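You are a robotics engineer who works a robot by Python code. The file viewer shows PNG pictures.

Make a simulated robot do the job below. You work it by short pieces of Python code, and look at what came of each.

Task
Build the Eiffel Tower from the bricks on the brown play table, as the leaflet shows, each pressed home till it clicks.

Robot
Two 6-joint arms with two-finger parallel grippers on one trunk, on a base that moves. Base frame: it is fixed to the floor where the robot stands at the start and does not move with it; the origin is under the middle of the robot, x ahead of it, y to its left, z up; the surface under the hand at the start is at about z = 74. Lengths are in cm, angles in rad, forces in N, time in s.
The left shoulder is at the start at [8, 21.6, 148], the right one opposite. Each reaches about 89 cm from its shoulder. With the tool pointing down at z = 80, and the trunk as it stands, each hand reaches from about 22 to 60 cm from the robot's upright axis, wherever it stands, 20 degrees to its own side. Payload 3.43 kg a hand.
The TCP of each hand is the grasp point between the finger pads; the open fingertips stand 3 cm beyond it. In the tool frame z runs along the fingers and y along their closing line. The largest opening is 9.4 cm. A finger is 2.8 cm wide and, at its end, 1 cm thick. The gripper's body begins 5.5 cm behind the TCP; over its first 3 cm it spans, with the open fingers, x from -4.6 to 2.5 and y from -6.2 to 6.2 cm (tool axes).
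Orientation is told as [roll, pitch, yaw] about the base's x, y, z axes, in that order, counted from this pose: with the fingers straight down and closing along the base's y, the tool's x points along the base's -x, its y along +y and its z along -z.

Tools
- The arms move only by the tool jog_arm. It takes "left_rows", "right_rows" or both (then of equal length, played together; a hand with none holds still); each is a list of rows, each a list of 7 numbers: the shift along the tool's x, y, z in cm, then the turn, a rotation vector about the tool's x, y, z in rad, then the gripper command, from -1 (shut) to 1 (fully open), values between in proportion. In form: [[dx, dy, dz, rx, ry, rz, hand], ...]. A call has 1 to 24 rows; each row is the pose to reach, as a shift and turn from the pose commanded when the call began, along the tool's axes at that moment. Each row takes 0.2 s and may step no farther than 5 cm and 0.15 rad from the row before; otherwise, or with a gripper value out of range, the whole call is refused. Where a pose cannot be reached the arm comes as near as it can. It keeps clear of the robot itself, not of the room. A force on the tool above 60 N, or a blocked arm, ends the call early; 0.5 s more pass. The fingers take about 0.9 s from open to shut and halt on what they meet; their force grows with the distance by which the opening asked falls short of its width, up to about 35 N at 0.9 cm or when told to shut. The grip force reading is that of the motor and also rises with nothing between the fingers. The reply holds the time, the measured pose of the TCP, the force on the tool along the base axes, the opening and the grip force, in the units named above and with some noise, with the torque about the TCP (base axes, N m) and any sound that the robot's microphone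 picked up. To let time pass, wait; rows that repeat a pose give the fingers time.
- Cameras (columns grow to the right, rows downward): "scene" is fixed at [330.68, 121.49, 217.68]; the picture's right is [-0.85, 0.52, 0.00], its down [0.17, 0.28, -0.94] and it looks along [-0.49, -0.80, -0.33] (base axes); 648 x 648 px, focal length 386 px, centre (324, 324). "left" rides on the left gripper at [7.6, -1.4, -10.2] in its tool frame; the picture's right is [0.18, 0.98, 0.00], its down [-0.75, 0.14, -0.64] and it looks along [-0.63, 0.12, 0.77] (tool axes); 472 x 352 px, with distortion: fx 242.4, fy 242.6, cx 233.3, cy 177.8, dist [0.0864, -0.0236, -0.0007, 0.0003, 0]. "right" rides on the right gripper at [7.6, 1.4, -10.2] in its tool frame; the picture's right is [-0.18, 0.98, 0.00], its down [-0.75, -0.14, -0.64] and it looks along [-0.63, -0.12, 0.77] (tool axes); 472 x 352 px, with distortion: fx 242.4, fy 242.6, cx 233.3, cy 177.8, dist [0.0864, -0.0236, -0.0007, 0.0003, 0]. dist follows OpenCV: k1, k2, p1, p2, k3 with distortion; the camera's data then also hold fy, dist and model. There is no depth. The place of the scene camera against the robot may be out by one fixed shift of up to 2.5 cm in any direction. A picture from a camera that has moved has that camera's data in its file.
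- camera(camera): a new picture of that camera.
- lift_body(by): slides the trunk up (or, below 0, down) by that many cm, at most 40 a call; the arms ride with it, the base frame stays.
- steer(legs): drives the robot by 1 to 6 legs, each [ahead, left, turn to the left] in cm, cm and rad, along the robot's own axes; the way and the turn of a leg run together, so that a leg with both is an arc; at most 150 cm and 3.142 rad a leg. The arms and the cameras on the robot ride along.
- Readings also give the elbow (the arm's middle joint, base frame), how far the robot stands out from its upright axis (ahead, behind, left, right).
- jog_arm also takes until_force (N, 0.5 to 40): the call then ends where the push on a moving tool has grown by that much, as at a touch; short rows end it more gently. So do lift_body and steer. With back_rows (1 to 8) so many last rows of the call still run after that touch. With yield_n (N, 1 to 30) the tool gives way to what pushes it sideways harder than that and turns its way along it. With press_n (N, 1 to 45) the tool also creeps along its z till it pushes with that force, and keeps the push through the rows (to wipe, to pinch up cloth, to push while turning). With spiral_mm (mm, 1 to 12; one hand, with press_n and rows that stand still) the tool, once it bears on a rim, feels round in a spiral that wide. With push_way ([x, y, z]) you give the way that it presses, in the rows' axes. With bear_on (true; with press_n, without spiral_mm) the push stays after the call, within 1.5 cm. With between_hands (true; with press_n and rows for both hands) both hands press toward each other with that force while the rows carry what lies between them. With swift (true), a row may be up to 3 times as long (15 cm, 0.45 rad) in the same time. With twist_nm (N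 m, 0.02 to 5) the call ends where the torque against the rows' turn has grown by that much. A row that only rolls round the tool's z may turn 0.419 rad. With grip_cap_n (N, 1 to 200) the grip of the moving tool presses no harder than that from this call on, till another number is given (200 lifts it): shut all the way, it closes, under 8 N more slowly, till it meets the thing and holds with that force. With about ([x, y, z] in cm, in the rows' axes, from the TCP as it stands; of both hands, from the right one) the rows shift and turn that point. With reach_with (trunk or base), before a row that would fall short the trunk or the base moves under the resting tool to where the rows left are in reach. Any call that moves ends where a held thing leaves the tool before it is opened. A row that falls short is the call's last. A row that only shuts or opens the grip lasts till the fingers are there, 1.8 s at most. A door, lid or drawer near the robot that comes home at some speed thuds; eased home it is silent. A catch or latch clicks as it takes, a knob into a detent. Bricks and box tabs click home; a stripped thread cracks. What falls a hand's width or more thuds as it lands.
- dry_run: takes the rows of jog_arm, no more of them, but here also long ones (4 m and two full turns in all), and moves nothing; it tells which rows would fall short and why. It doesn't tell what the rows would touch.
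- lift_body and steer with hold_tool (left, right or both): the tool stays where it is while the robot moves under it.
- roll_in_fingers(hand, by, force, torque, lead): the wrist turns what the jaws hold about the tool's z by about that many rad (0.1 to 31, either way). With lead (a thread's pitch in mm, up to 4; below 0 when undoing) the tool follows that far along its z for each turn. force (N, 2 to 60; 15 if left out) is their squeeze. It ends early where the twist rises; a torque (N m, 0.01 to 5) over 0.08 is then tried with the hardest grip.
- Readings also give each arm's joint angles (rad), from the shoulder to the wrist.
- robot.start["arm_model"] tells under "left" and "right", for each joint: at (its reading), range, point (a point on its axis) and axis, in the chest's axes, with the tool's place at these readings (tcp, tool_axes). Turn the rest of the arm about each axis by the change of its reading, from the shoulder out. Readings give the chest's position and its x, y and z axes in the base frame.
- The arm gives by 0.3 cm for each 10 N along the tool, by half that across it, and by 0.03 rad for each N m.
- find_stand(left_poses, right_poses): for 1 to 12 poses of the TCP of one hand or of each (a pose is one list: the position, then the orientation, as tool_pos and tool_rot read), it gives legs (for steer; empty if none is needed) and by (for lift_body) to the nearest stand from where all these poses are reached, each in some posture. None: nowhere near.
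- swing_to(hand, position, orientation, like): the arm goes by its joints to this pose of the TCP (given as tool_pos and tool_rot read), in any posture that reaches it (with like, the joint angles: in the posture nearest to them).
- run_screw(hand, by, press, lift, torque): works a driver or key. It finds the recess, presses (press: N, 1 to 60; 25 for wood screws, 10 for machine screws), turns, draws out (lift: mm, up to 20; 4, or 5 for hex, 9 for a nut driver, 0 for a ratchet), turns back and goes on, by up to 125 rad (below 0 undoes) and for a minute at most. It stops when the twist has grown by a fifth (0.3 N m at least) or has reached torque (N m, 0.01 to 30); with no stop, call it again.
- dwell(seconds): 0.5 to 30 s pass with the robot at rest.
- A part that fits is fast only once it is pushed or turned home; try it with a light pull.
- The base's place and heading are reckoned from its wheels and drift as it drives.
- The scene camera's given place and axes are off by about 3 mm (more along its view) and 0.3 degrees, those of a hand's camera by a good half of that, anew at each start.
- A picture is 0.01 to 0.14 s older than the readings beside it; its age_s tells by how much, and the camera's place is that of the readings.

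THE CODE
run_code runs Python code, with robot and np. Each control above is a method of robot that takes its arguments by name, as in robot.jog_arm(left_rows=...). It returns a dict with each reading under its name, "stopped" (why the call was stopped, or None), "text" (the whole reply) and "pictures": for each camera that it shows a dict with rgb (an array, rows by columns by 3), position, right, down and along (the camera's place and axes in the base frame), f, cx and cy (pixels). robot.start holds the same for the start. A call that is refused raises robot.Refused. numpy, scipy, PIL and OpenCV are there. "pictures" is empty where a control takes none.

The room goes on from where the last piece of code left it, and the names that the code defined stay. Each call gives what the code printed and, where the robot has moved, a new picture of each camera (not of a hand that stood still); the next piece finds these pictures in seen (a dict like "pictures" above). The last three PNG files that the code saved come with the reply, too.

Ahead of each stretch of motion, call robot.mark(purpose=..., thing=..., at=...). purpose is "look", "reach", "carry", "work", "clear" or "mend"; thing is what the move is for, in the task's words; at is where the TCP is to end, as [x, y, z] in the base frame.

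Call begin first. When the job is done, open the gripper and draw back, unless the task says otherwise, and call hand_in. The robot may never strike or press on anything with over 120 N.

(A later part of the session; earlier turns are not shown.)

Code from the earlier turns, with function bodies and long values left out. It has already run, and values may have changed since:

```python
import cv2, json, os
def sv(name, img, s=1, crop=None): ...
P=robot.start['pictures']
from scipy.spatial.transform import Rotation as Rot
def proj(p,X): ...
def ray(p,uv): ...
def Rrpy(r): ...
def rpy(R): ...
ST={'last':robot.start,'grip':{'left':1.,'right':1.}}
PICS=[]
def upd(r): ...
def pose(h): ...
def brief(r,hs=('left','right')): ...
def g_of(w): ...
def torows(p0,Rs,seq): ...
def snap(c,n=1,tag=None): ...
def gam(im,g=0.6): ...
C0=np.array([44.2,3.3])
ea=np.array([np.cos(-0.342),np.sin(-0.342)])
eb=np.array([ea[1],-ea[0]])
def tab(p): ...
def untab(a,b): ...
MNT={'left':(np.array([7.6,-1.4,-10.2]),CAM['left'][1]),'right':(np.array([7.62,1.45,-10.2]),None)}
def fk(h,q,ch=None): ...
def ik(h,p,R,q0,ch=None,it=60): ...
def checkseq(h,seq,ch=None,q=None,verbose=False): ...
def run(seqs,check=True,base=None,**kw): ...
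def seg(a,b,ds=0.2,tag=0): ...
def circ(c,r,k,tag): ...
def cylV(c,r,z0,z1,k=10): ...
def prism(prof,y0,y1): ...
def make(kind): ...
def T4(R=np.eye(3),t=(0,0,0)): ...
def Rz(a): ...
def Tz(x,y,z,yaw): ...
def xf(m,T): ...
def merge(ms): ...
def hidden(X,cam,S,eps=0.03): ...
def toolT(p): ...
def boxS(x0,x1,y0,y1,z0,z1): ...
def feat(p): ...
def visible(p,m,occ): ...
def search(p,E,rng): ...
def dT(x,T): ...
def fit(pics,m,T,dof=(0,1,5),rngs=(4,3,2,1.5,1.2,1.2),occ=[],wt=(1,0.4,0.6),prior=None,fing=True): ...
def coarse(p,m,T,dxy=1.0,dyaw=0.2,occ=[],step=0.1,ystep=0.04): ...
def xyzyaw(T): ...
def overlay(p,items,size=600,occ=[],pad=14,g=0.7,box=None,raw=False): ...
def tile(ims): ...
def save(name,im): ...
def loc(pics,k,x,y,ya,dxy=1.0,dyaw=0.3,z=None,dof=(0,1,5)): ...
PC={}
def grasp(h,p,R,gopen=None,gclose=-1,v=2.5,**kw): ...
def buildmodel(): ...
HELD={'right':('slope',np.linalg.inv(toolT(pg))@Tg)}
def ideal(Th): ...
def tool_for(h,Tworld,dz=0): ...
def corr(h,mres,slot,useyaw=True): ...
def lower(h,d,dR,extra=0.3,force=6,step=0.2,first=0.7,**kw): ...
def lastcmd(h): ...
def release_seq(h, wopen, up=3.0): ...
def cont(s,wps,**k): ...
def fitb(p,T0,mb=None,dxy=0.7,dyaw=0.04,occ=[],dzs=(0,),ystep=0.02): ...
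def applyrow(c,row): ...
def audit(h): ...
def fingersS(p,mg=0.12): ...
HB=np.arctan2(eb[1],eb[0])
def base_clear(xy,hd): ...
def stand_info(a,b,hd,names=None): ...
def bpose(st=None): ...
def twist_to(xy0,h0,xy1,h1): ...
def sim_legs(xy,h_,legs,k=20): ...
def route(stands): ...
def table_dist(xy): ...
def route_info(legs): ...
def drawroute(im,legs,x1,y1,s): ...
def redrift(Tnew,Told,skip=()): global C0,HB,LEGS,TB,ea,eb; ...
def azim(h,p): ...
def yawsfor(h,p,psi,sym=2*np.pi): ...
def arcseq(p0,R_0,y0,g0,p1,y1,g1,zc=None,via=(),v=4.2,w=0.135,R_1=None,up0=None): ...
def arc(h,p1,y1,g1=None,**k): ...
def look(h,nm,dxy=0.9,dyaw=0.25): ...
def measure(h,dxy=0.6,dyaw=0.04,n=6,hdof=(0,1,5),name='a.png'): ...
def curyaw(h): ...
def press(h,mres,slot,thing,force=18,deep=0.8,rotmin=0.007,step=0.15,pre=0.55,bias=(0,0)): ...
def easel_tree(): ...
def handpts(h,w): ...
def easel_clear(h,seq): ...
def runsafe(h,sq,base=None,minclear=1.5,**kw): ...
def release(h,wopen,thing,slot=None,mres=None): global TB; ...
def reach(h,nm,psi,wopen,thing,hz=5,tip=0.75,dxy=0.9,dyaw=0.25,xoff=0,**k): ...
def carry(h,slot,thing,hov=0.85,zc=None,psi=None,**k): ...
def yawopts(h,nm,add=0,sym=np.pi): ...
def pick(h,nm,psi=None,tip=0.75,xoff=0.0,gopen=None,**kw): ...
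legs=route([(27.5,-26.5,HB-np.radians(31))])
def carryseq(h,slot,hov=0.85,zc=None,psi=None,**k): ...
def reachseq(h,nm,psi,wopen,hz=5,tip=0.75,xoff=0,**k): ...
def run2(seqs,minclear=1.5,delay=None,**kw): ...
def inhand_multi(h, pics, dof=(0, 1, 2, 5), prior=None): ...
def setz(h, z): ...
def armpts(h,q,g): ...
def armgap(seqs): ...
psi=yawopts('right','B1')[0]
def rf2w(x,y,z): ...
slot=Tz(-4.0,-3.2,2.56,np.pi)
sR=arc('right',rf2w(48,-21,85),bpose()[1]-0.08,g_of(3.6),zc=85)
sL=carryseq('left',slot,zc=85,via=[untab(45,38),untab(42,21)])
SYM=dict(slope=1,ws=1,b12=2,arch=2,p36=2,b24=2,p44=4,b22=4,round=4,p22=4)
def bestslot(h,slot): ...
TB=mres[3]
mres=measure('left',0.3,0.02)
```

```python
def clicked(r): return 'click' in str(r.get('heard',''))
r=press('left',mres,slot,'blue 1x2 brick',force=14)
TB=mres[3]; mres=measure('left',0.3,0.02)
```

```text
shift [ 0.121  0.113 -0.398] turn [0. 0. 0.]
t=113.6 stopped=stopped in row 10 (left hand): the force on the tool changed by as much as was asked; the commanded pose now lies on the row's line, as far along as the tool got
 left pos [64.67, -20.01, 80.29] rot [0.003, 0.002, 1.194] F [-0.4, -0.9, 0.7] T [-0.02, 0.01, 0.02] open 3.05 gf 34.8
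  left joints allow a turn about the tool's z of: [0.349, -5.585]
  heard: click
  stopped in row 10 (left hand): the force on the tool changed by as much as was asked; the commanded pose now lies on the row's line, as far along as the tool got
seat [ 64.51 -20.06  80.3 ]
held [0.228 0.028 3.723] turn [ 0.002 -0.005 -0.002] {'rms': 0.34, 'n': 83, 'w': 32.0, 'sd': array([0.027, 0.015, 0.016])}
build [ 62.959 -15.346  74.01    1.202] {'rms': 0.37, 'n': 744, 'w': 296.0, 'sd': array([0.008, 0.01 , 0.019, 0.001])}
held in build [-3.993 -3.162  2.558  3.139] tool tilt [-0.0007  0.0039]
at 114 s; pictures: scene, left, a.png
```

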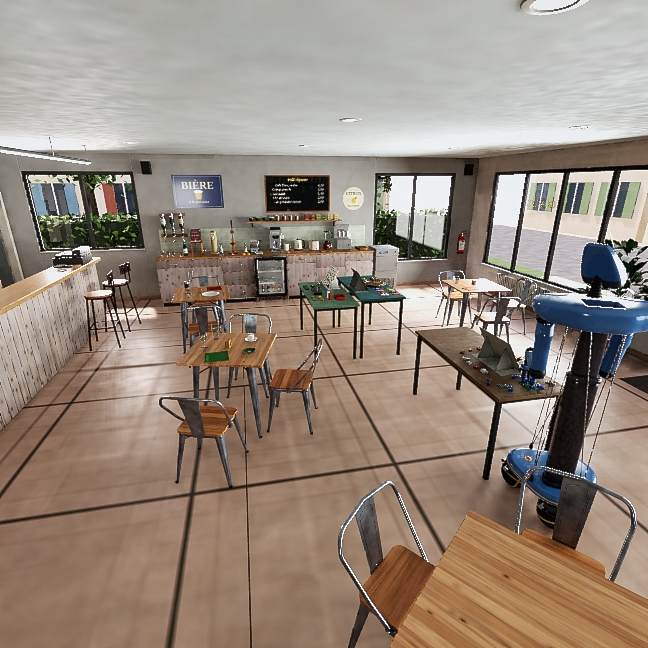

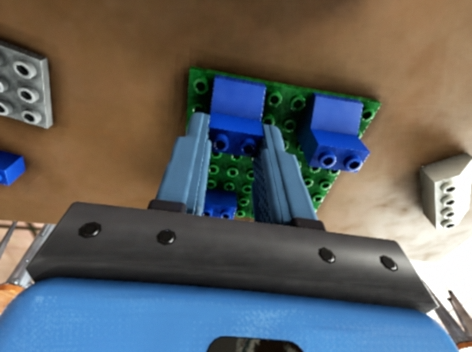

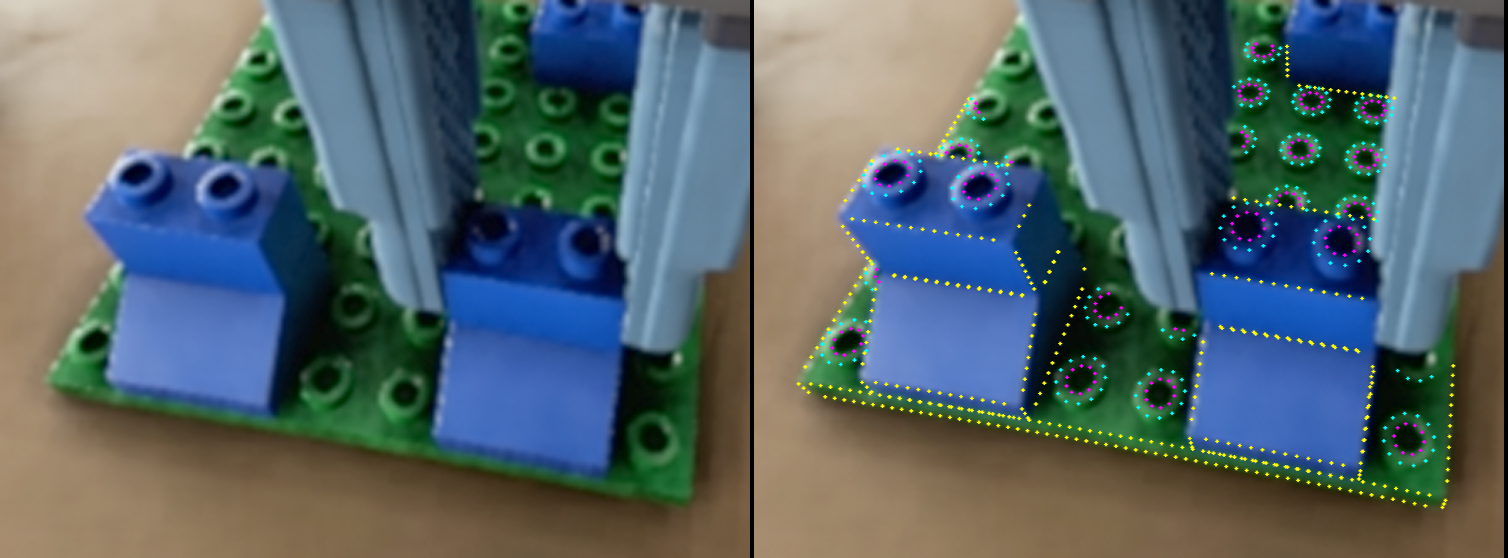

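```python
release('left',4.3,'blue 1x2 brick',slot,mres)
print(yawopts('left','B2'))
pk=reach('left','B2',yawopts('left','B2')[0],5.0,'blue 1x2 brick',zc=85,via=[untab(38,19)])
```

```text
t=114.5 stopped=None
 left pos [64.65, -20.0, 80.28] rot [0.003, 0.002, 1.194] F [-0.4, -0.3, 0.0] T [0.0, -0.04, 0.01] open 4.33 gf 0.0
  left_mean force: [0.08, 0.4, 0.33]
  right_mean force: [0.14, 0.05, 0.14]
  left joints allow a turn about the tool's z of: [0.349, -5.585]
[np.float64(-3.9079344284043036), np.float64(-0.7663417748145104)]
rows 11 ik 0.0 [0.87 0.9  0.45 2.86 0.13 0.4 ] easel (5.4, 1, 57)
t=117.1 stopped=None
 left pos [88.66, -34.66, 82.72] rot [-0.002, 0.001, 2.374] F [-0.4, 0.3, 1.1] T [-0.01, -0.02, -0.02] open 4.96 gf 0.2
  left joints allow a turn about the tool's z of: [0.524, -5.411]
B2 [ 88.655 -34.168  73.95   -0.748] {'rms': 0.35, 'n': 111, 'w': 49.0, 'sd': array([0.015, 0.016, 0.017])} moved [-0.03  0.4   0.    0.02]
at 117 s; pictures: scene, left, a.png
```

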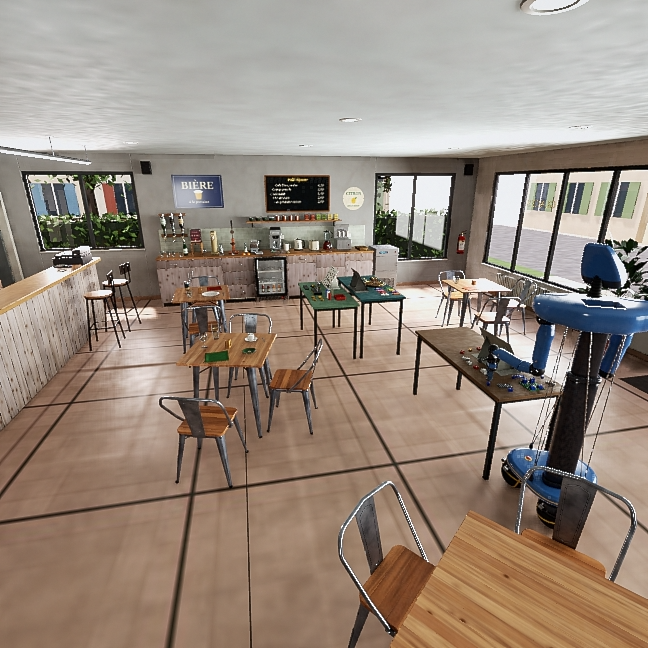

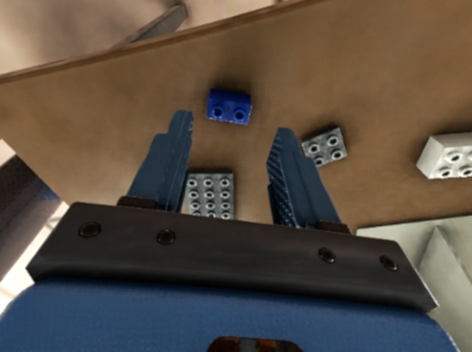

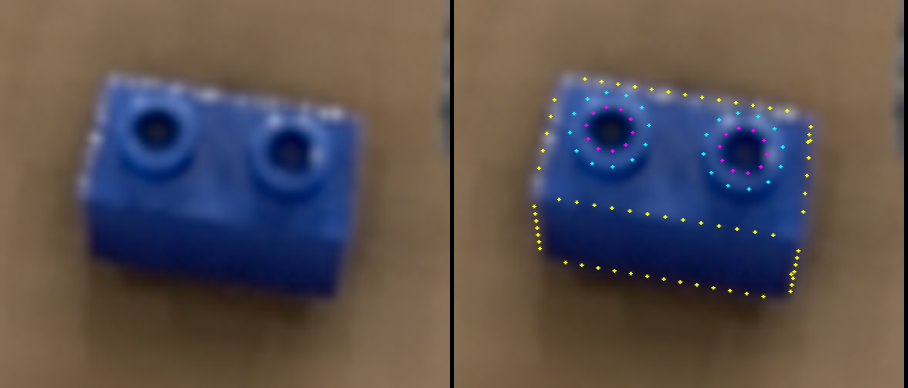

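```python
pg=pick('left','B2')
def slotfor(h,slot,psi):
    k=SYM[HELD[h][0]]
    c=[slot@Tz(0,0,0,2*np.pi*i/k) for i in range(k)]
    return min(c,key=lambda s:abs((rpy(tool_for(h,TB@s)[1])[2]-psi+np.pi)%(2*np.pi)-np.pi))
slot=slotfor('left',Tz(4.0,3.2,2.56,0),-1.95)
r=carry('left',slot,'blue 1x2 brick',zc=85.5,via=[untab(36,19)])
mres=measure('left',0.7,0.04)
```

```text
t=119.4 stopped=None
 left pos [88.65, -34.15, 77.67] rot [0.0, 0.0, 2.396] F [0.6, 0.4, 1.2] T [-0.01, 0.01, 0.01] open 3.07 gf 35.0
  left_mean force: [0.22, -0.05, 0.42]
  right_mean force: [-0.01, 0.04, 0.02]
  left joints allow a turn about the tool's z of: [0.524, -5.411]
in hand [0.198 0.037 3.719] turn [-0.004 -0.001 -0.001] {'rms': 0.3, 'n': 83, 'w': 35.0, 'sd': array([0.018, 0.019, 0.015])} 
 z free [0.322 0.007 3.503] {'rms': 0.23, 'n': 83, 'w': 40.0, 'sd': array([0.065, 0.042, 0.124, 0.014])}
yaw -3.8871853071795863 -1.9399988786653104
rows 18 ik 0.0 [0.87 0.85 0.4  2.86 0.12 0.58] easel (6.7, 8, 14)
t=123.5 stopped=None
 left pos [61.45, -10.53, 81.11] rot [0.001, -0.003, -1.944] F [0.3, -0.2, -1.2] T [-0.01, 0.04, -0.02] open 3.07 gf 35.1
  left joints allow a turn about the tool's z of: [3.84, -1.92]
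held [0.189 0.02  3.719] turn [-0.004 -0.001 -0.009] {'rms': 0.32, 'n': 83, 'w': 35.0, 'sd': array([0.025, 0.015, 0.015])}
build [ 62.804 -15.583  74.085   1.201] {'rms': 0.33, 'n': 713, 'w': 304.0, 'sd': array([0.009, 0.012, 0.021, 0.001])}
held in build [4.559 3.234 3.359 0.006] tool tilt [-0.0005 -0.0004]
at 123 s; pictures: scene, left, b.png, a.png
```

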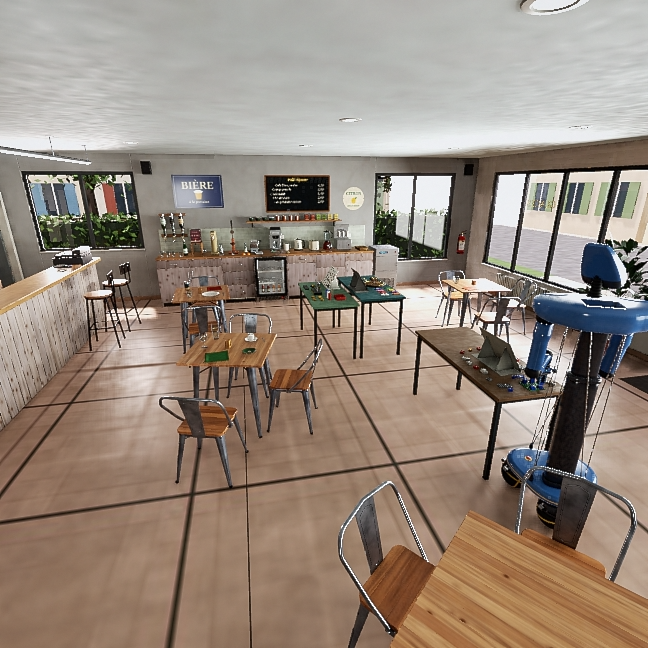

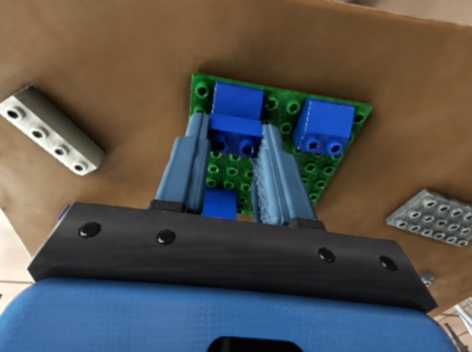

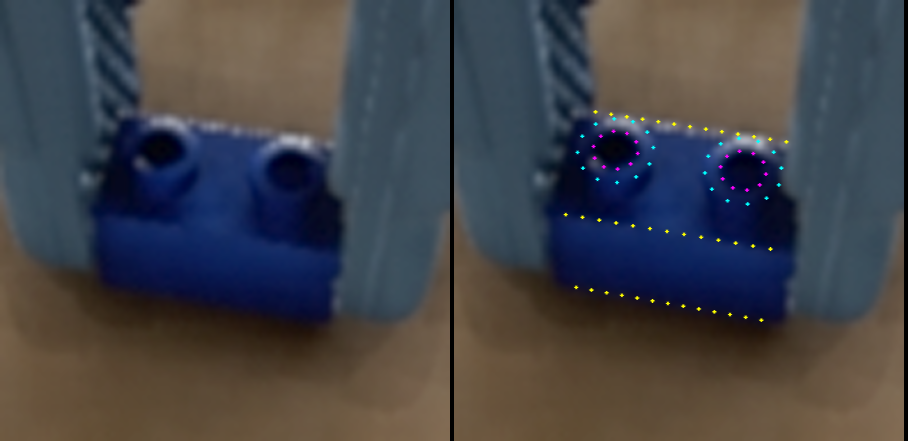

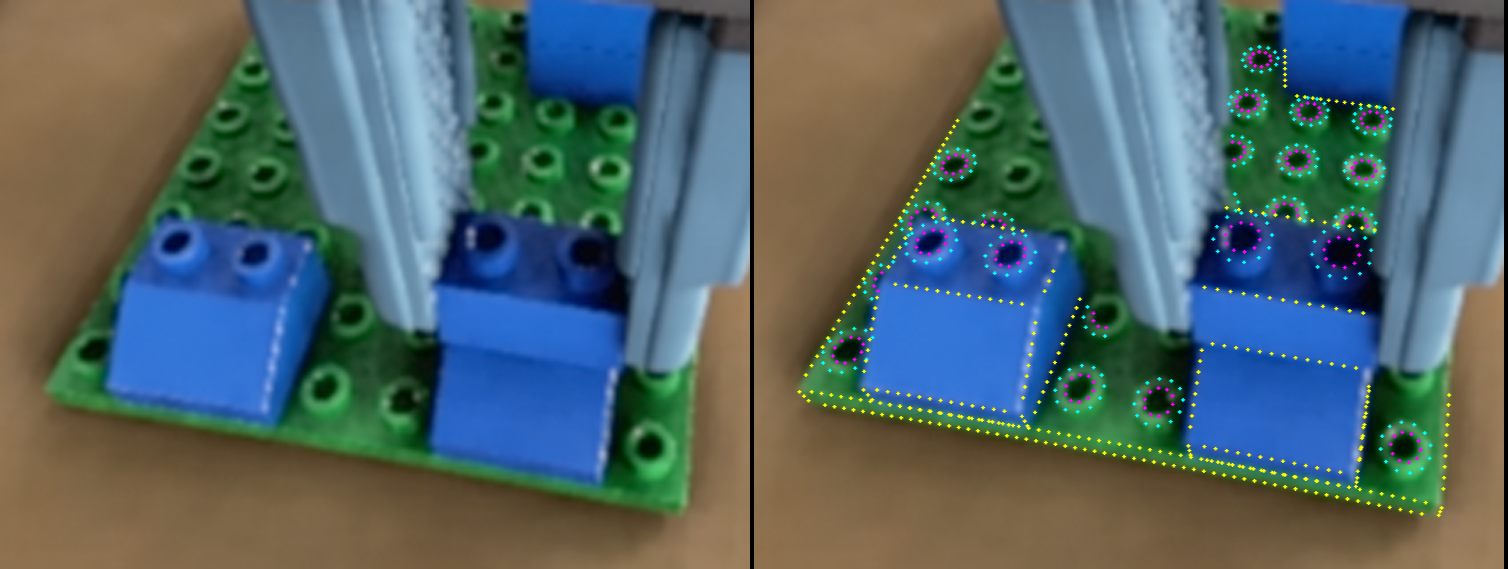

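```python
def offset(mres,slot):
    return (np.linalg.inv(mres[3])@mres[2])[:3,3]-slot[:3,3]
def near(h,mres,slot,gap=0.6,rotmin=0.007):
    d,dR=corr(h,mres,slot); p0,Rs=pose(h); g=ST['grip'][h]
    rv=Rot.from_matrix(dR).as_rotvec(); Rr=Rot.from_matrix(mres[1][:3,:3]@Rs.T).as_rotvec(); rv[:2]+=0.5*Rr[:2]
    rv=np.where(np.abs(rv)<rotmin,0,rv); dR=Rot.from_rotvec(rv).as_matrix()
    off=Rs@HELD[h][1][:3,3]; d=d+off-dR@off; dz=min(d[2]+gap,0)
    k=max(2,int(np.ceil(-dz/1.0))+1)
    s=[(p0+[d[0],d[1],dz*i/(k-1) if i else dz*0.15],dR@Rs,g) for i in range(k)]
    print('near',d.round(3),rv.round(4)); r=run({h:s},check=False); brief(r,[h]); return r
def seat(h,slot,thing,force=16,tries=1,**k):
    global TB,mres
    o=offset(mres,slot)
    if np.hypot(*o[:2])>0.25:
        robot.mark(purpose='carry',thing=thing,at=(pose(h)[0]+corr(h,mres,slot)[0]).tolist())
        near(h,mres,slot); TB=mres[3]; mres=measure(h,0.4,0.02)
    for i in range(tries):
        r=press(h,mres,slot,thing,force=force,**k); TB=mres[3]; mres=measure(h,0.4,0.02); o=offset(mres,slot)
        print('OFFSET',o.round(3),'CLICK' if clicked(r) else 'no click')
        if clicked(r) or not(0.25<o[2]<0.55 and 0.04<np.hypot(*o[:2])<0.3): break
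    return r
r=seat('left',slot,'blue 1x2 brick',force=14,tries=2)
```

```text
near [-0.17  -0.534 -0.799] [0. 0. 0.]
t=124.2 stopped=None
 left pos [61.11, -11.08, 80.75] rot [0.003, -0.003, -1.944] F [-0.3, -0.4, 0.3] T [-0.01, -0.03, 0.0] open 3.07 gf 35.1
  left joints allow a turn about the tool's z of: [3.84, -2.094]
held [0.189 0.024 3.719] turn [-0.004 -0.001 -0.01 ] {'rms': 0.38, 'n': 83, 'w': 30.0, 'sd': array([0.025, 0.016, 0.017])}
build [ 62.752 -15.699  74.043   1.201] {'rms': 0.34, 'n': 796, 'w': 325.0, 'sd': array([0.008, 0.01 , 0.019, 0.001])}
held in build [3.926 3.287 3.135 0.006] tool tilt [ 0.001  -0.0021]
shift [ 0.108  0.038 -0.575] turn [0. 0. 0.]
t=126.8 stopped=stopped in row 11 (left hand): the force on the tool changed by as much as was asked; the commanded pose now lies on the row's line, as far along as the tool got
 left pos [61.18, -11.03, 80.21] rot [0.001, -0.003, -1.944] F [0.1, -1.8, 0.9] T [0.05, -0.05, -0.02] open 3.07 gf 34.5
  left joints allow a turn about the tool's z of: [3.84, -2.094]
  heard: click
  stopped in row 11 (left hand): the force on the tool changed by as much as was asked; the commanded pose now lies on the row's line, as far along as the tool got
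seat [ 61.22 -11.04  80.17]
held [0.18  0.02  3.719] turn [-0.004 -0.001 -0.005] {'rms': 0.31, 'n': 83, 'w': 32.0, 'sd': array([0.026, 0.016, 0.016])}
build [ 62.741 -15.622  74.009   1.201] {'rms': 0.33, 'n': 744, 'w': 313.0, 'sd': array([0.008, 0.01 , 0.018, 0.001])}
held in build [3.969e+00 3.148e+00 2.535e+00 1.000e-03] tool tilt [-0.0012 -0.0034]
OFFSET [-0.031 -0.052 -0.025] CLICK
at 127 s; pictures: scene, left, a.png
```

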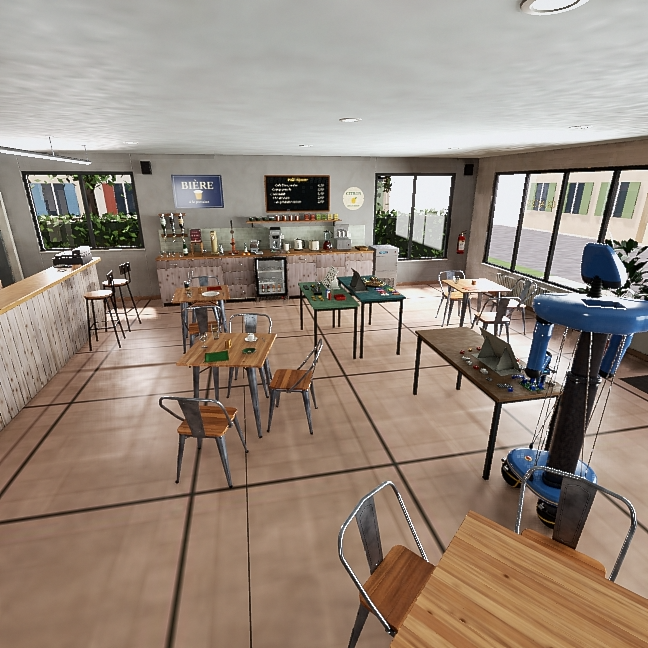

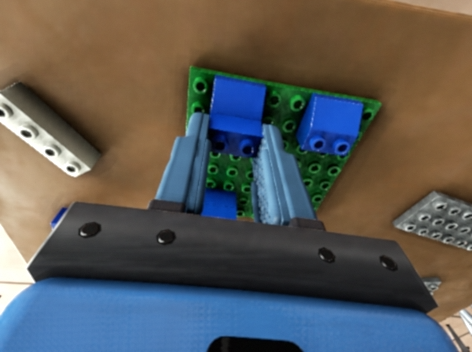

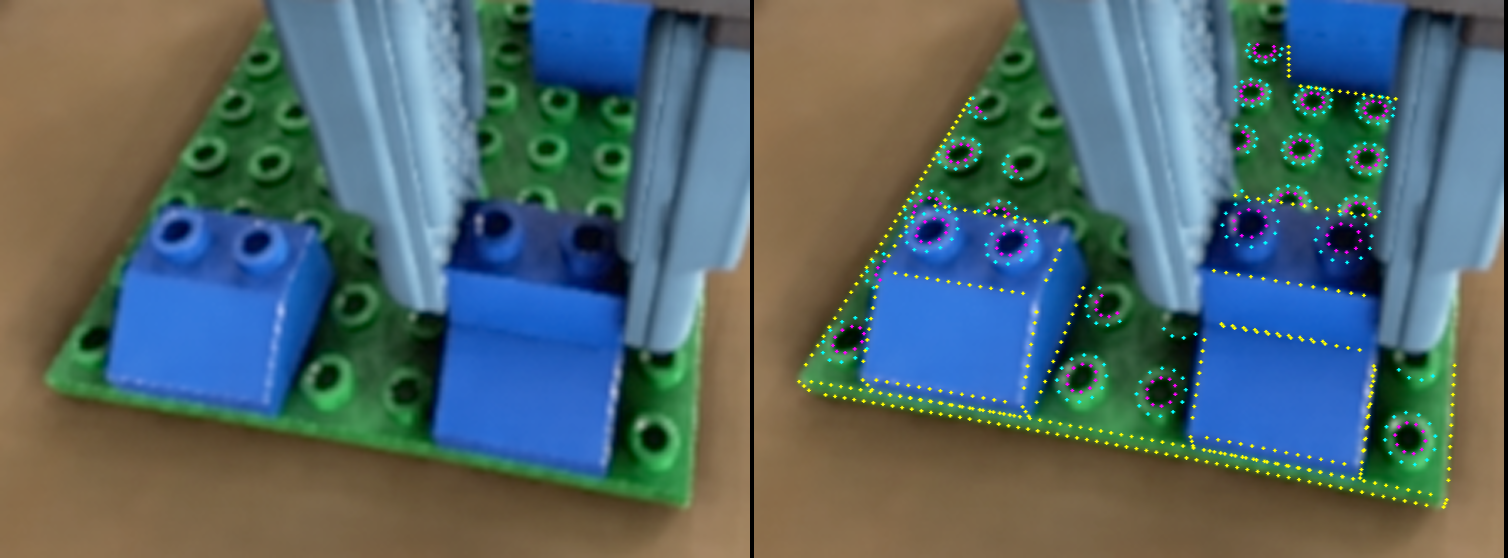

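```python
release('left',4.3,'blue 1x2 brick',slot,mres)
p0,Rs=pose('left')
r=runsafe('left',arc('left',p0+[0,0,4.6],curyaw('left')-0.3,g_of(5)))
legs=route([(27.5,-27.5,HB)]); route_info(legs)
stand_info(27.5,-27.5,HB,['build','B1','A1','A2','G1','G2','W2','WS1'])
```

```text
t=127.8 stopped=None
 left pos [61.2, -11.03, 80.18] rot [0.001, -0.003, -1.944] F [0.4, -0.1, 0.7] T [-0.01, 0.03, 0.0] open 4.33 gf 0.0
  left_mean force: [0.19, 0.08, 0.73]
  right_mean force: [0.13, 0.09, 0.0]
  left joints allow a turn about the tool's z of: [3.84, -2.094]
code30:32: RuntimeWarning: invalid value encountered in divide
  u,w_=b+(a-b)/la*ra,b+(c-b)/lc*rc
Traceback (most recent call last):
  File "code54", line 4, in <module>
    r=runsafe('left',arc('left',p0+[0,0,4.6],curyaw('left')-0.3,g_of(5)))
                     ~~~^^^^^^^^^^^^^^^^^^^^^^^^^^^^^^^^^^^^^^^^^^^^^^^^
  File "code30", line 45, in arc
    return arcseq(p0,Rs,curyaw(h),g0,p1,y1,g0 if g1 is None else g1,**k)
  File "code30", line 37, in arcseq
    k=int(np.ceil(np.linalg.norm(b-a)/2)); D+=[a+(b-a)*(i+1)/k for i in range(k)]
ValueError: cannot convert float NaN to integer
at 128 s; pictures: scene, left
```

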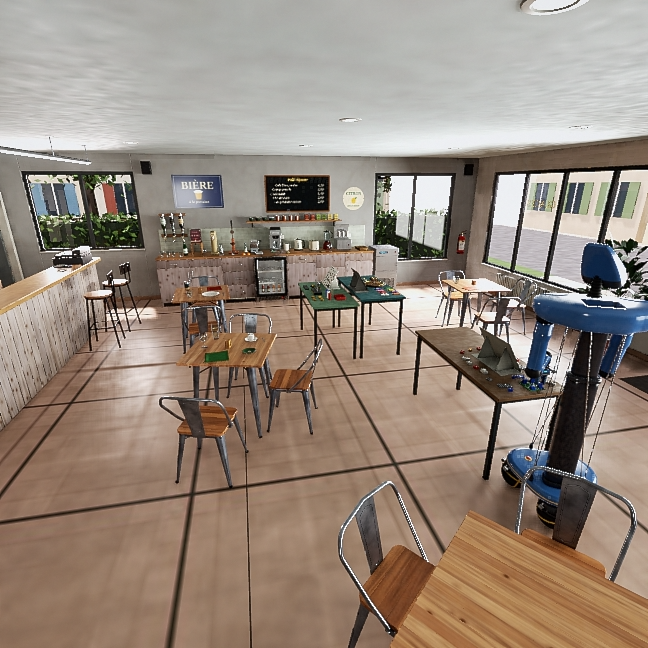

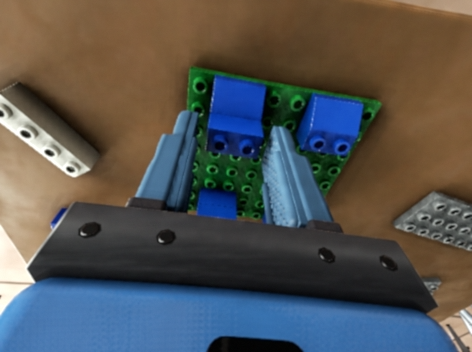

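```python
def ridepose(stand,p,psi):
    # the pose now that the drive to this stand carries to (p, psi)
    xy,h_=bpose(); q=Rz(-stand[2])[:2,:2]@(np.array(p[:2])-untab(*stand[:2]))
    return np.r_[xy+Rz(h_)[:2,:2]@q,p[2]],psi-stand[2]+h_
E3=(27.5,-27.5,HB)
p1,y1=ridepose(E3,np.r_[PC['B1'][1][:2,3],84.5],-2.12); print(tab(p1),y1)
robot.mark(purpose='reach',thing='blue 1x2 brick',at=[*PC['B1'][1][:2,3],77.7])
r=runsafe('left',arc('left',p1,y1,g_of(5),zc=84.7,w=0.14))
legs=route([E3]); route_info(legs)
stand_info(*E3,['build','B1','A1','A2','G1','G2','W2','WS1'])
```

```text
[24.30035292 13.47850164] -2.6527617025761696
rows 7 ik 0.0 [1.47 0.87 0.46 2.86 0.15 2.09] easel (9.6, 6, 12)
legs [[-1.65, -0.14, 0.53]] base-leg clear 2.7 axis-table 24.5
  left z 85 [[25.0, 14.0], [31.0, 13.0], [36.0, 12.0], [41.0, 10.0], [45.0, 8.0]]
  right z 85 [[-14.0, 6.0], [-10.0, 11.0], [-4.0, 15.0], [1.0, 18.0], [6.0, 20.0]]
  axis [[27.0, -26.0], [27.0, -26.0], [27.0, -27.0], [28.0, -27.0], [28.0, -28.0]]
stand 27.5 -27.5 0 clear 4.7
   {'build': ([38.0, -3.0], 39, 35), 'B1': ([35.0, 18.0], 27, 48), 'A1': ([51.0, -20.0], 60, 43), 'A2': ([51.0, -1.0], 49, 48), 'G1': ([65.0, -17.0], 69, 57), 'G2': ([43.0, 16.0], 36, 52), 'W2': ([66.0, 19.0], 58, 71), 'WS1': ([38.0, -20.0], 51, 30)}
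at 130 s; pictures: scene, left
```

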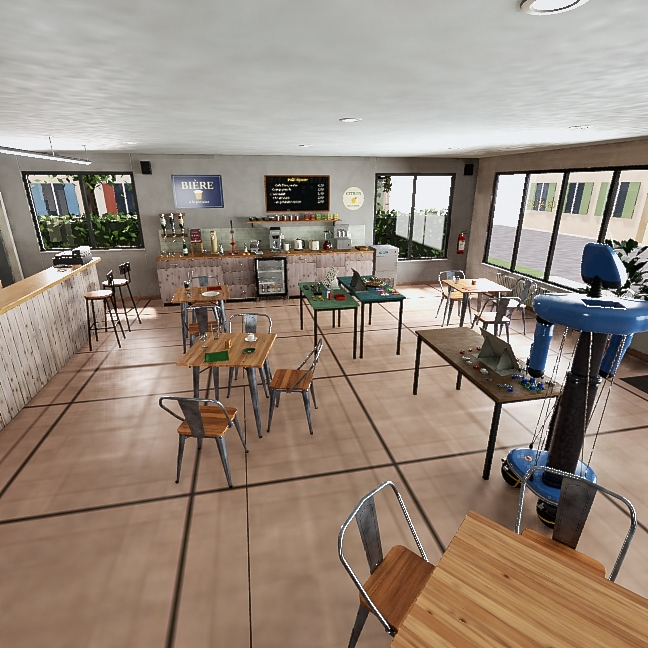

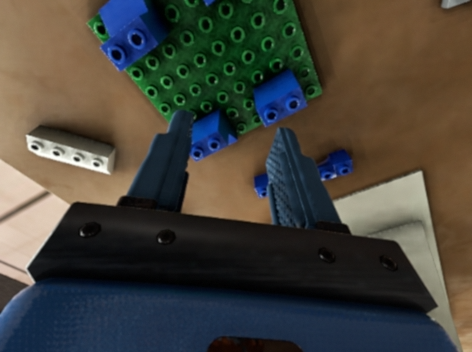

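```python
legs=route([(26.2,-28,HB-np.radians(16)),E3]); route_info(legs)
r=upd(robot.steer(legs=legs)); brief(r); print(r['robot x, y, heading'],tab(r['robot x, y, heading'][:2]),np.degrees(r['robot x, y, heading'][2]-HB),r['chest position'])
pk=look('left','B1',1.2,0.3); os.replace('a.png','b.png')
PC['A1']=('arch',dT(np.array([0,0,0,0,0,0]),PC['A1'][1]))
pk2=look('right','A1',1.5,0.2)
```

```text
legs [[-1.55, -1.76, 0.25], [0.32, 1.36, 0.28]] base-leg clear 3.8 axis-table 24.5
  left z 85 [[25.0, 13.0], [27.0, 13.0], [29.0, 12.0], [32.0, 12.0], [34.0, 11.0], [37.0, 10.0], [40.0, 10.0], [43.0, 9.0], [45.0, 8.0]]
  right z 85 [[-15.0, 5.0], [-13.0, 7.0], [-11.0, 9.0], [-9.0, 11.0], [-7.0, 13.0], [-3.0, 15.0], [-0.0, 17.0], [3.0, 19.0], [6.0, 20.0]]
  axis [[27.0, -26.0], [27.0, -27.0], [27.0, -27.0], [26.0, -28.0], [26.0, -28.0], [27.0, -28.0], [27.0, -28.0], [27.0, -28.0], [28.0, -28.0]]
t=131.9 stopped=None
 left pos [82.9, -20.05, 84.62] rot [-0.003, 0.003, -2.124] F [-0.2, 0.1, 0.5] T [0.02, 0.0, 0.03] open 4.93 gf 0.1
 right pos [42.28, -18.28, 84.84] rot [0.0, 0.0, -2.006] F [-0.7, -0.8, 0.3] T [-0.03, 0.04, 0.02] open 3.64 gf 0.1
[78.71, 19.14, -1.932] [ 27.50140328 -27.36968829] -0.6166001379895514 [78.7, 19.33, 135.85]
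B1 [ 82.886 -19.829  73.95    1.023] {'rms': 0.34, 'n': 115, 'w': 50.0, 'sd': array([0.016, 0.016, 0.017])} moved [-0.14  0.15  0.    0.  ]
A1 [ 41.872 -21.691  73.95    1.107] {'rms': 0.32, 'n': 233, 'w': 97.0, 'sd': array([0.012, 0.017, 0.003])} moved [ 0.3   0.22  0.   -0.02]
at 132 s; pictures: scene, right, left, b.png, a.png
```

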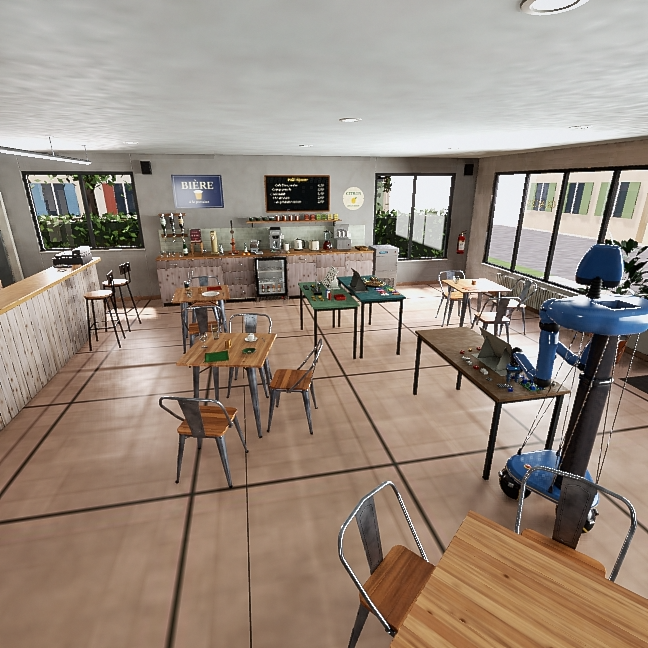

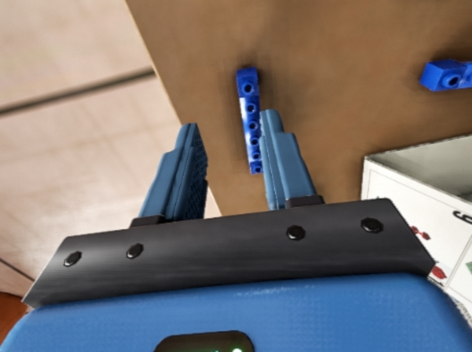

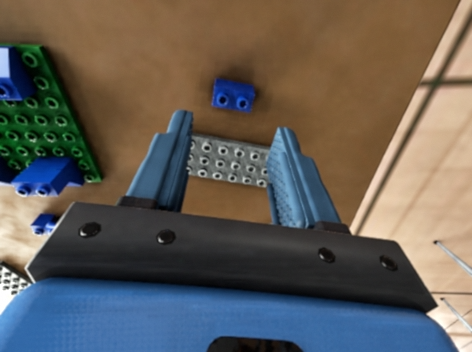

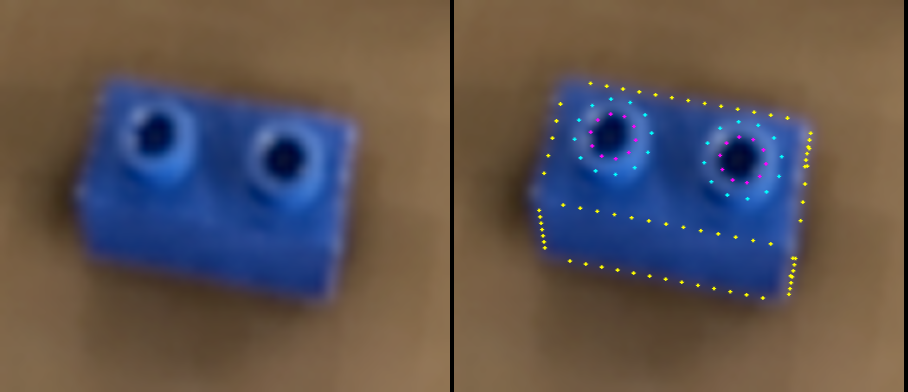

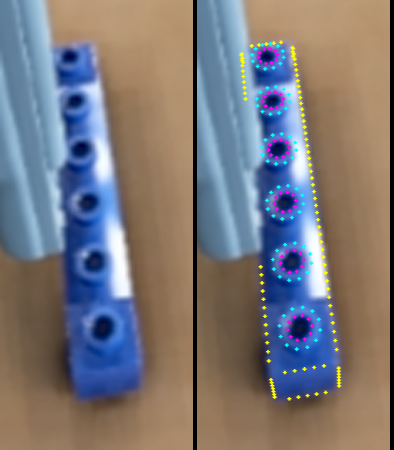

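```python
pg=pick('left','B1')
slot=bestslot('left',Tz(4.0,-3.2,2.56,0))
r=carry('left',slot,'blue 1x2 brick',zc=83.5)
mres=measure('left',0.8,0.04)
r=seat('left',slot,'blue 1x2 brick',force=14,tries=2)
```

```text
t=134.1 stopped=None
 left pos [83.03, -19.84, 77.7] rot [-0.007, 0.004, -2.116] F [0.0, -0.5, 0.3] T [-0.02, 0.02, -0.01] open 3.04 gf 35.1
  left_mean force: [0.06, -0.14, -0.29]
  right_mean force: [0.08, 0.25, 0.35]
  left joints allow a turn about the tool's z of: [2.967, -2.967]
in hand [-0.246  0.021  3.779] turn [-0.005 -0.008 -0.007] {'rms': 0.42, 'n': 83, 'w': 27.0, 'sd': array([0.025, 0.02 , 0.017])} 
 z free [-0.207  0.017  3.712] {'rms': 0.41, 'n': 83, 'w': 28.0, 'sd': array([0.04 , 0.09 , 0.156, 0.017])}
turn by 0.18 to -1.94
yaw -2.116 -1.940860249016331
rows 7 ik 0.0 [1.19 0.93 0.55 2.86 0.18 2.33] easel (19.4, 4, 8)
t=135.9 stopped=None
 left pos [67.22, -12.79, 81.17] rot [0.006, -0.003, -1.946] F [0.4, 0.3, -0.6] T [-0.04, 0.01, -0.01] open 3.04 gf 35.4
  left joints allow a turn about the tool's z of: [3.665, -2.269]
held [-0.288  0.019  3.779] turn [-0.005 -0.008  0.004] {'rms': 0.38, 'n': 83, 'w': 30.0, 'sd': array([0.027, 0.017, 0.017])}
build [ 62.704 -15.651  74.054   1.195] {'rms': 0.36, 'n': 896, 'w': 343.0, 'sd': array([0.009, 0.007, 0.019, 0.001])}
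held in build [ 4.086e+00 -3.197e+00  3.334e+00 -4.000e-03] tool tilt [ 0.0031 -0.0015]
shift [-0.029 -0.081 -0.774] turn [0. 0. 0.]
t=138.5 stopped=stopped in row 11 (left hand): the force on the tool changed by as much as was asked; the commanded pose now lies on the row's line, as far along as the tool got
 left pos [67.21, -12.89, 80.19] rot [0.006, -0.001, -1.946] F [-0.5, -0.6, 0.0] T [0.03, 0.04, 0.03] open 3.04 gf 35.3
  left joints allow a turn about the tool's z of: [3.665, -2.269]
  heard: click
  stopped in row 11 (left hand): the force on the tool changed by as much as was asked; the commanded pose now lies on the row's line, as far along as the tool got
seat [ 67.19 -12.87  80.4 ]
held [-0.292  0.027  3.779] turn [-0.005 -0.008  0.005] {'rms': 0.28, 'n': 83, 'w': 34.0, 'sd': array([0.027, 0.017, 0.016])}
build [ 62.579 -15.519  74.035   1.192] {'rms': 0.37, 'n': 859, 'w': 316.0, 'sd': array([0.009, 0.007, 0.018, 0.001])}
held in build [ 3.919e+00 -3.213e+00  2.464e+00 -3.000e-03] tool tilt [ 0.0042 -0.0003]
OFFSET [-0.081 -0.013 -0.096] CLICK
at 138 s; pictures: scene, left, b.png, a.png
```

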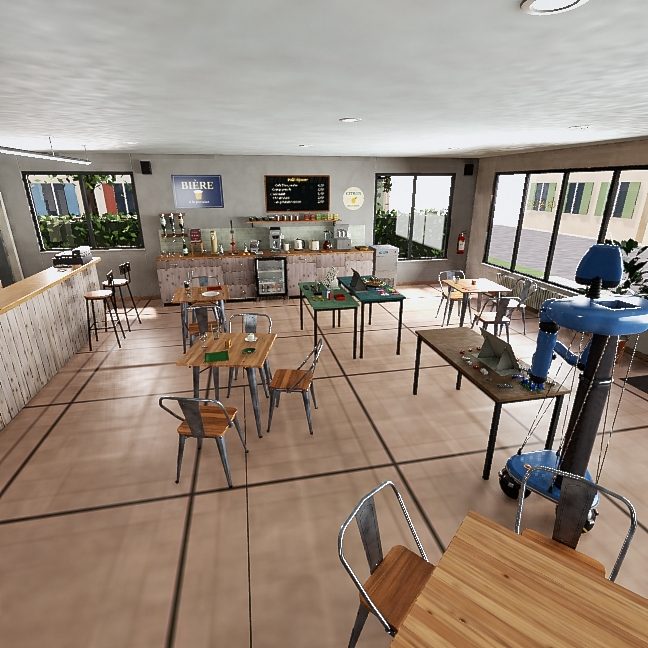

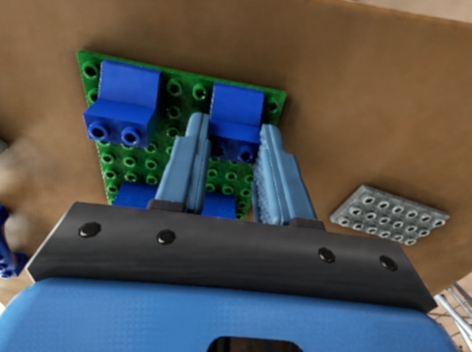

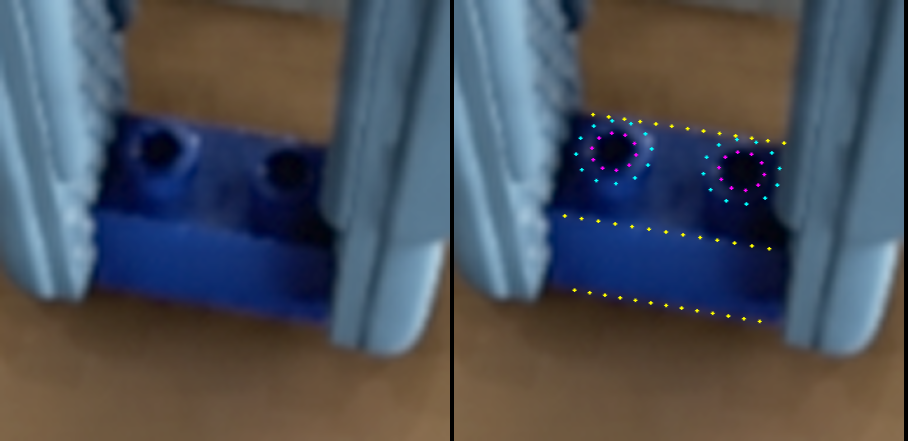

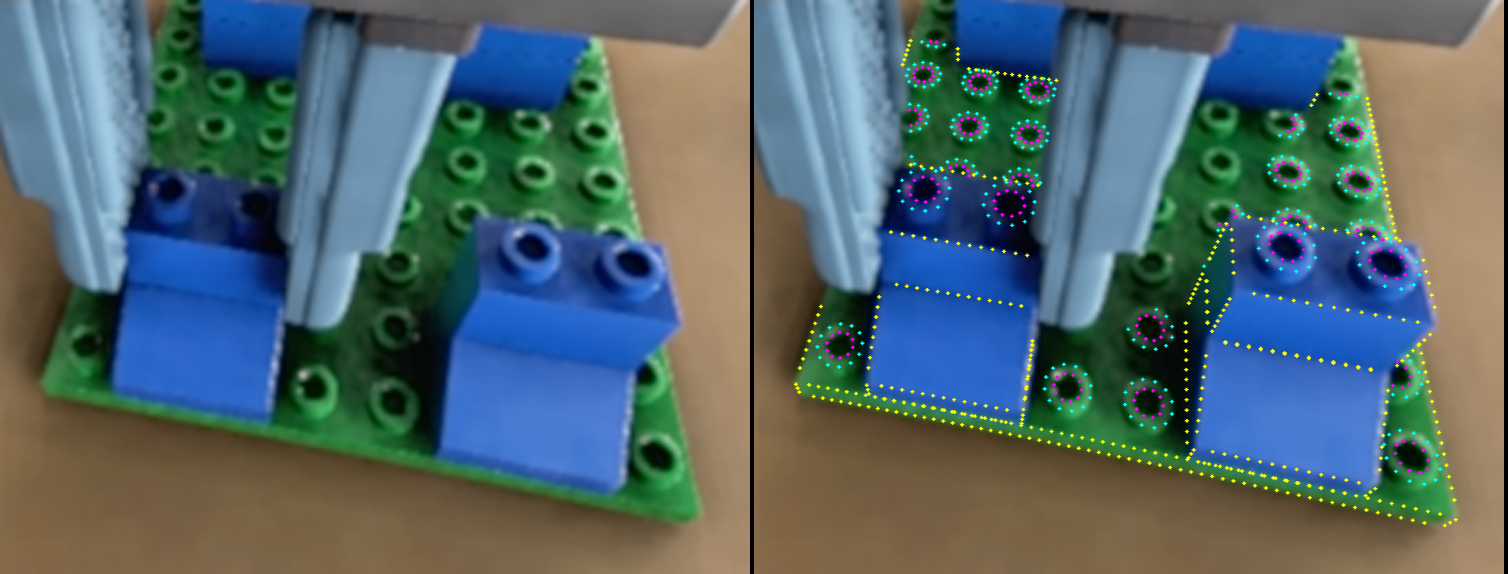

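```python
release('left',4.3,'blue 1x2 brick',slot,mres)
pl=snap('left',5,'easel look')
def toolray(h,uv):
    q=dict(P[h]); q['position']=MNT[h][0]; q['right'],q['down'],q['along']=MNT[h][1].T; return q['position'],ray(q,uv)
for h,uvs in(('right',[(24,301),(61,238),(388,199),(435,263),(0,345),(471,322)]),('left',[(27,270),(76,202),(399,240),(438,306),(0,322),(466,350)])):
    c,V=toolray(h,uvs)
    for uv,v in zip(uvs,V): print(h,uv,[(c+v*(x-c[0])/v[0]).round(1).tolist() for x in(1.5,2.5)])
cand=[p for p in PICS if p['tag'] in('A1 hover','S2 hover')]
pe=[p for p in PICS if p['tag']=='A1 hover'][-1]
def torth(p,a0,a1,b0,b1,z,s=25):
    As=np.arange(a1,a0,-1/s); Bs=np.arange(b0,b1,1/s); A_,B_=np.meshgrid(As,Bs,indexing='ij')
    X=np.concatenate([C0+A_[...,None]*ea+B_[...,None]*eb,np.full(A_.shape+(1,),z)],-1); uv=proj(p,X).astype(np.float32)
    im=np.ascontiguousarray(gam(cv2.remap(p['rgb'],uv[...,0],uv[...,1],cv2.INTER_CUBIC),0.75))
    for a in range(int(a0),int(a1)+1,2):
        for b in range(int(b0),int(b1)+1,2): cv2.drawMarker(im,(int((b-b0)*s),int((a1-a)*s)),(255,255,0),cv2.MARKER_CROSS,5,1)
        cv2.putText(im,str(a),(2,int((a1-a)*s)),0,0.4,(255,255,0),1)
    for b in range(int(b0),int(b1)+1,2): cv2.putText(im,str(b),(int((b-b0)*s),12),0,0.4,(255,255,0),1)
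    return im
save('a.png',tile([torth(p,12,40,18,38,74.1) for p in (pe,[p for p in PICS if p['tag']=='S2 hover'][-1],[p for p in PICS if p['tag']=='E1 left'][-1])]))
sv('b.png',gam(pe['rgb']),6,(330,40,472,300))
print(tab(PC['A2'][1][:3,3]),xyzyaw(PC['A2'][1])[3]-np.arctan2(ea[1],ea[0]))
```

```text
t=139.2 stopped=None
 left pos [67.17, -12.85, 80.15] rot [0.006, -0.001, -1.946] F [0.3, -0.6, 0.7] T [-0.01, 0.02, -0.03] open 4.34 gf 0.0
  left_mean force: [0.15, -0.18, 0.36]
  right_mean force: [-0.1, 0.24, -0.18]
  left joints allow a turn about the tool's z of: [3.665, -2.269]
right (24, 301) [[1.5, -5.7, -6.9], [2.5, -4.6, -7.4]]
right (61, 238) [[1.5, -5.9, -4.7], [2.5, -4.7, -5.6]]
right (388, 199) [[1.5, 5.1, -4.8], [2.5, 4.5, -5.7]]
right (435, 263) [[1.5, 5.1, -6.9], [2.5, 4.5, -7.5]]
right (0, 345) [[1.5, -5.6, -7.9], [2.5, -4.4, -8.3]]
right (471, 322) [[1.5, 5.0, -8.1], [2.5, 4.4, -8.5]]
left (27, 270) [[1.5, -5.0, -7.1], [2.5, -4.4, -7.6]]
left (76, 202) [[1.5, -5.0, -5.0], [2.5, -4.4, -5.8]]
left (399, 240) [[1.5, 5.6, -4.9], [2.5, 4.5, -5.8]]
left (438, 306) [[1.5, 5.5, -7.1], [2.5, 4.4, -7.6]]
left (0, 322) [[1.5, -4.8, -8.2], [2.5, -4.3, -8.5]]
left (466, 350) [[1.5, 5.5, -8.1], [2.5, 4.4, -8.4]]
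[26.39622755 24.24603232] -0.15953226012728006
at 139 s; pictures: scene, left, a.png, b.png
```

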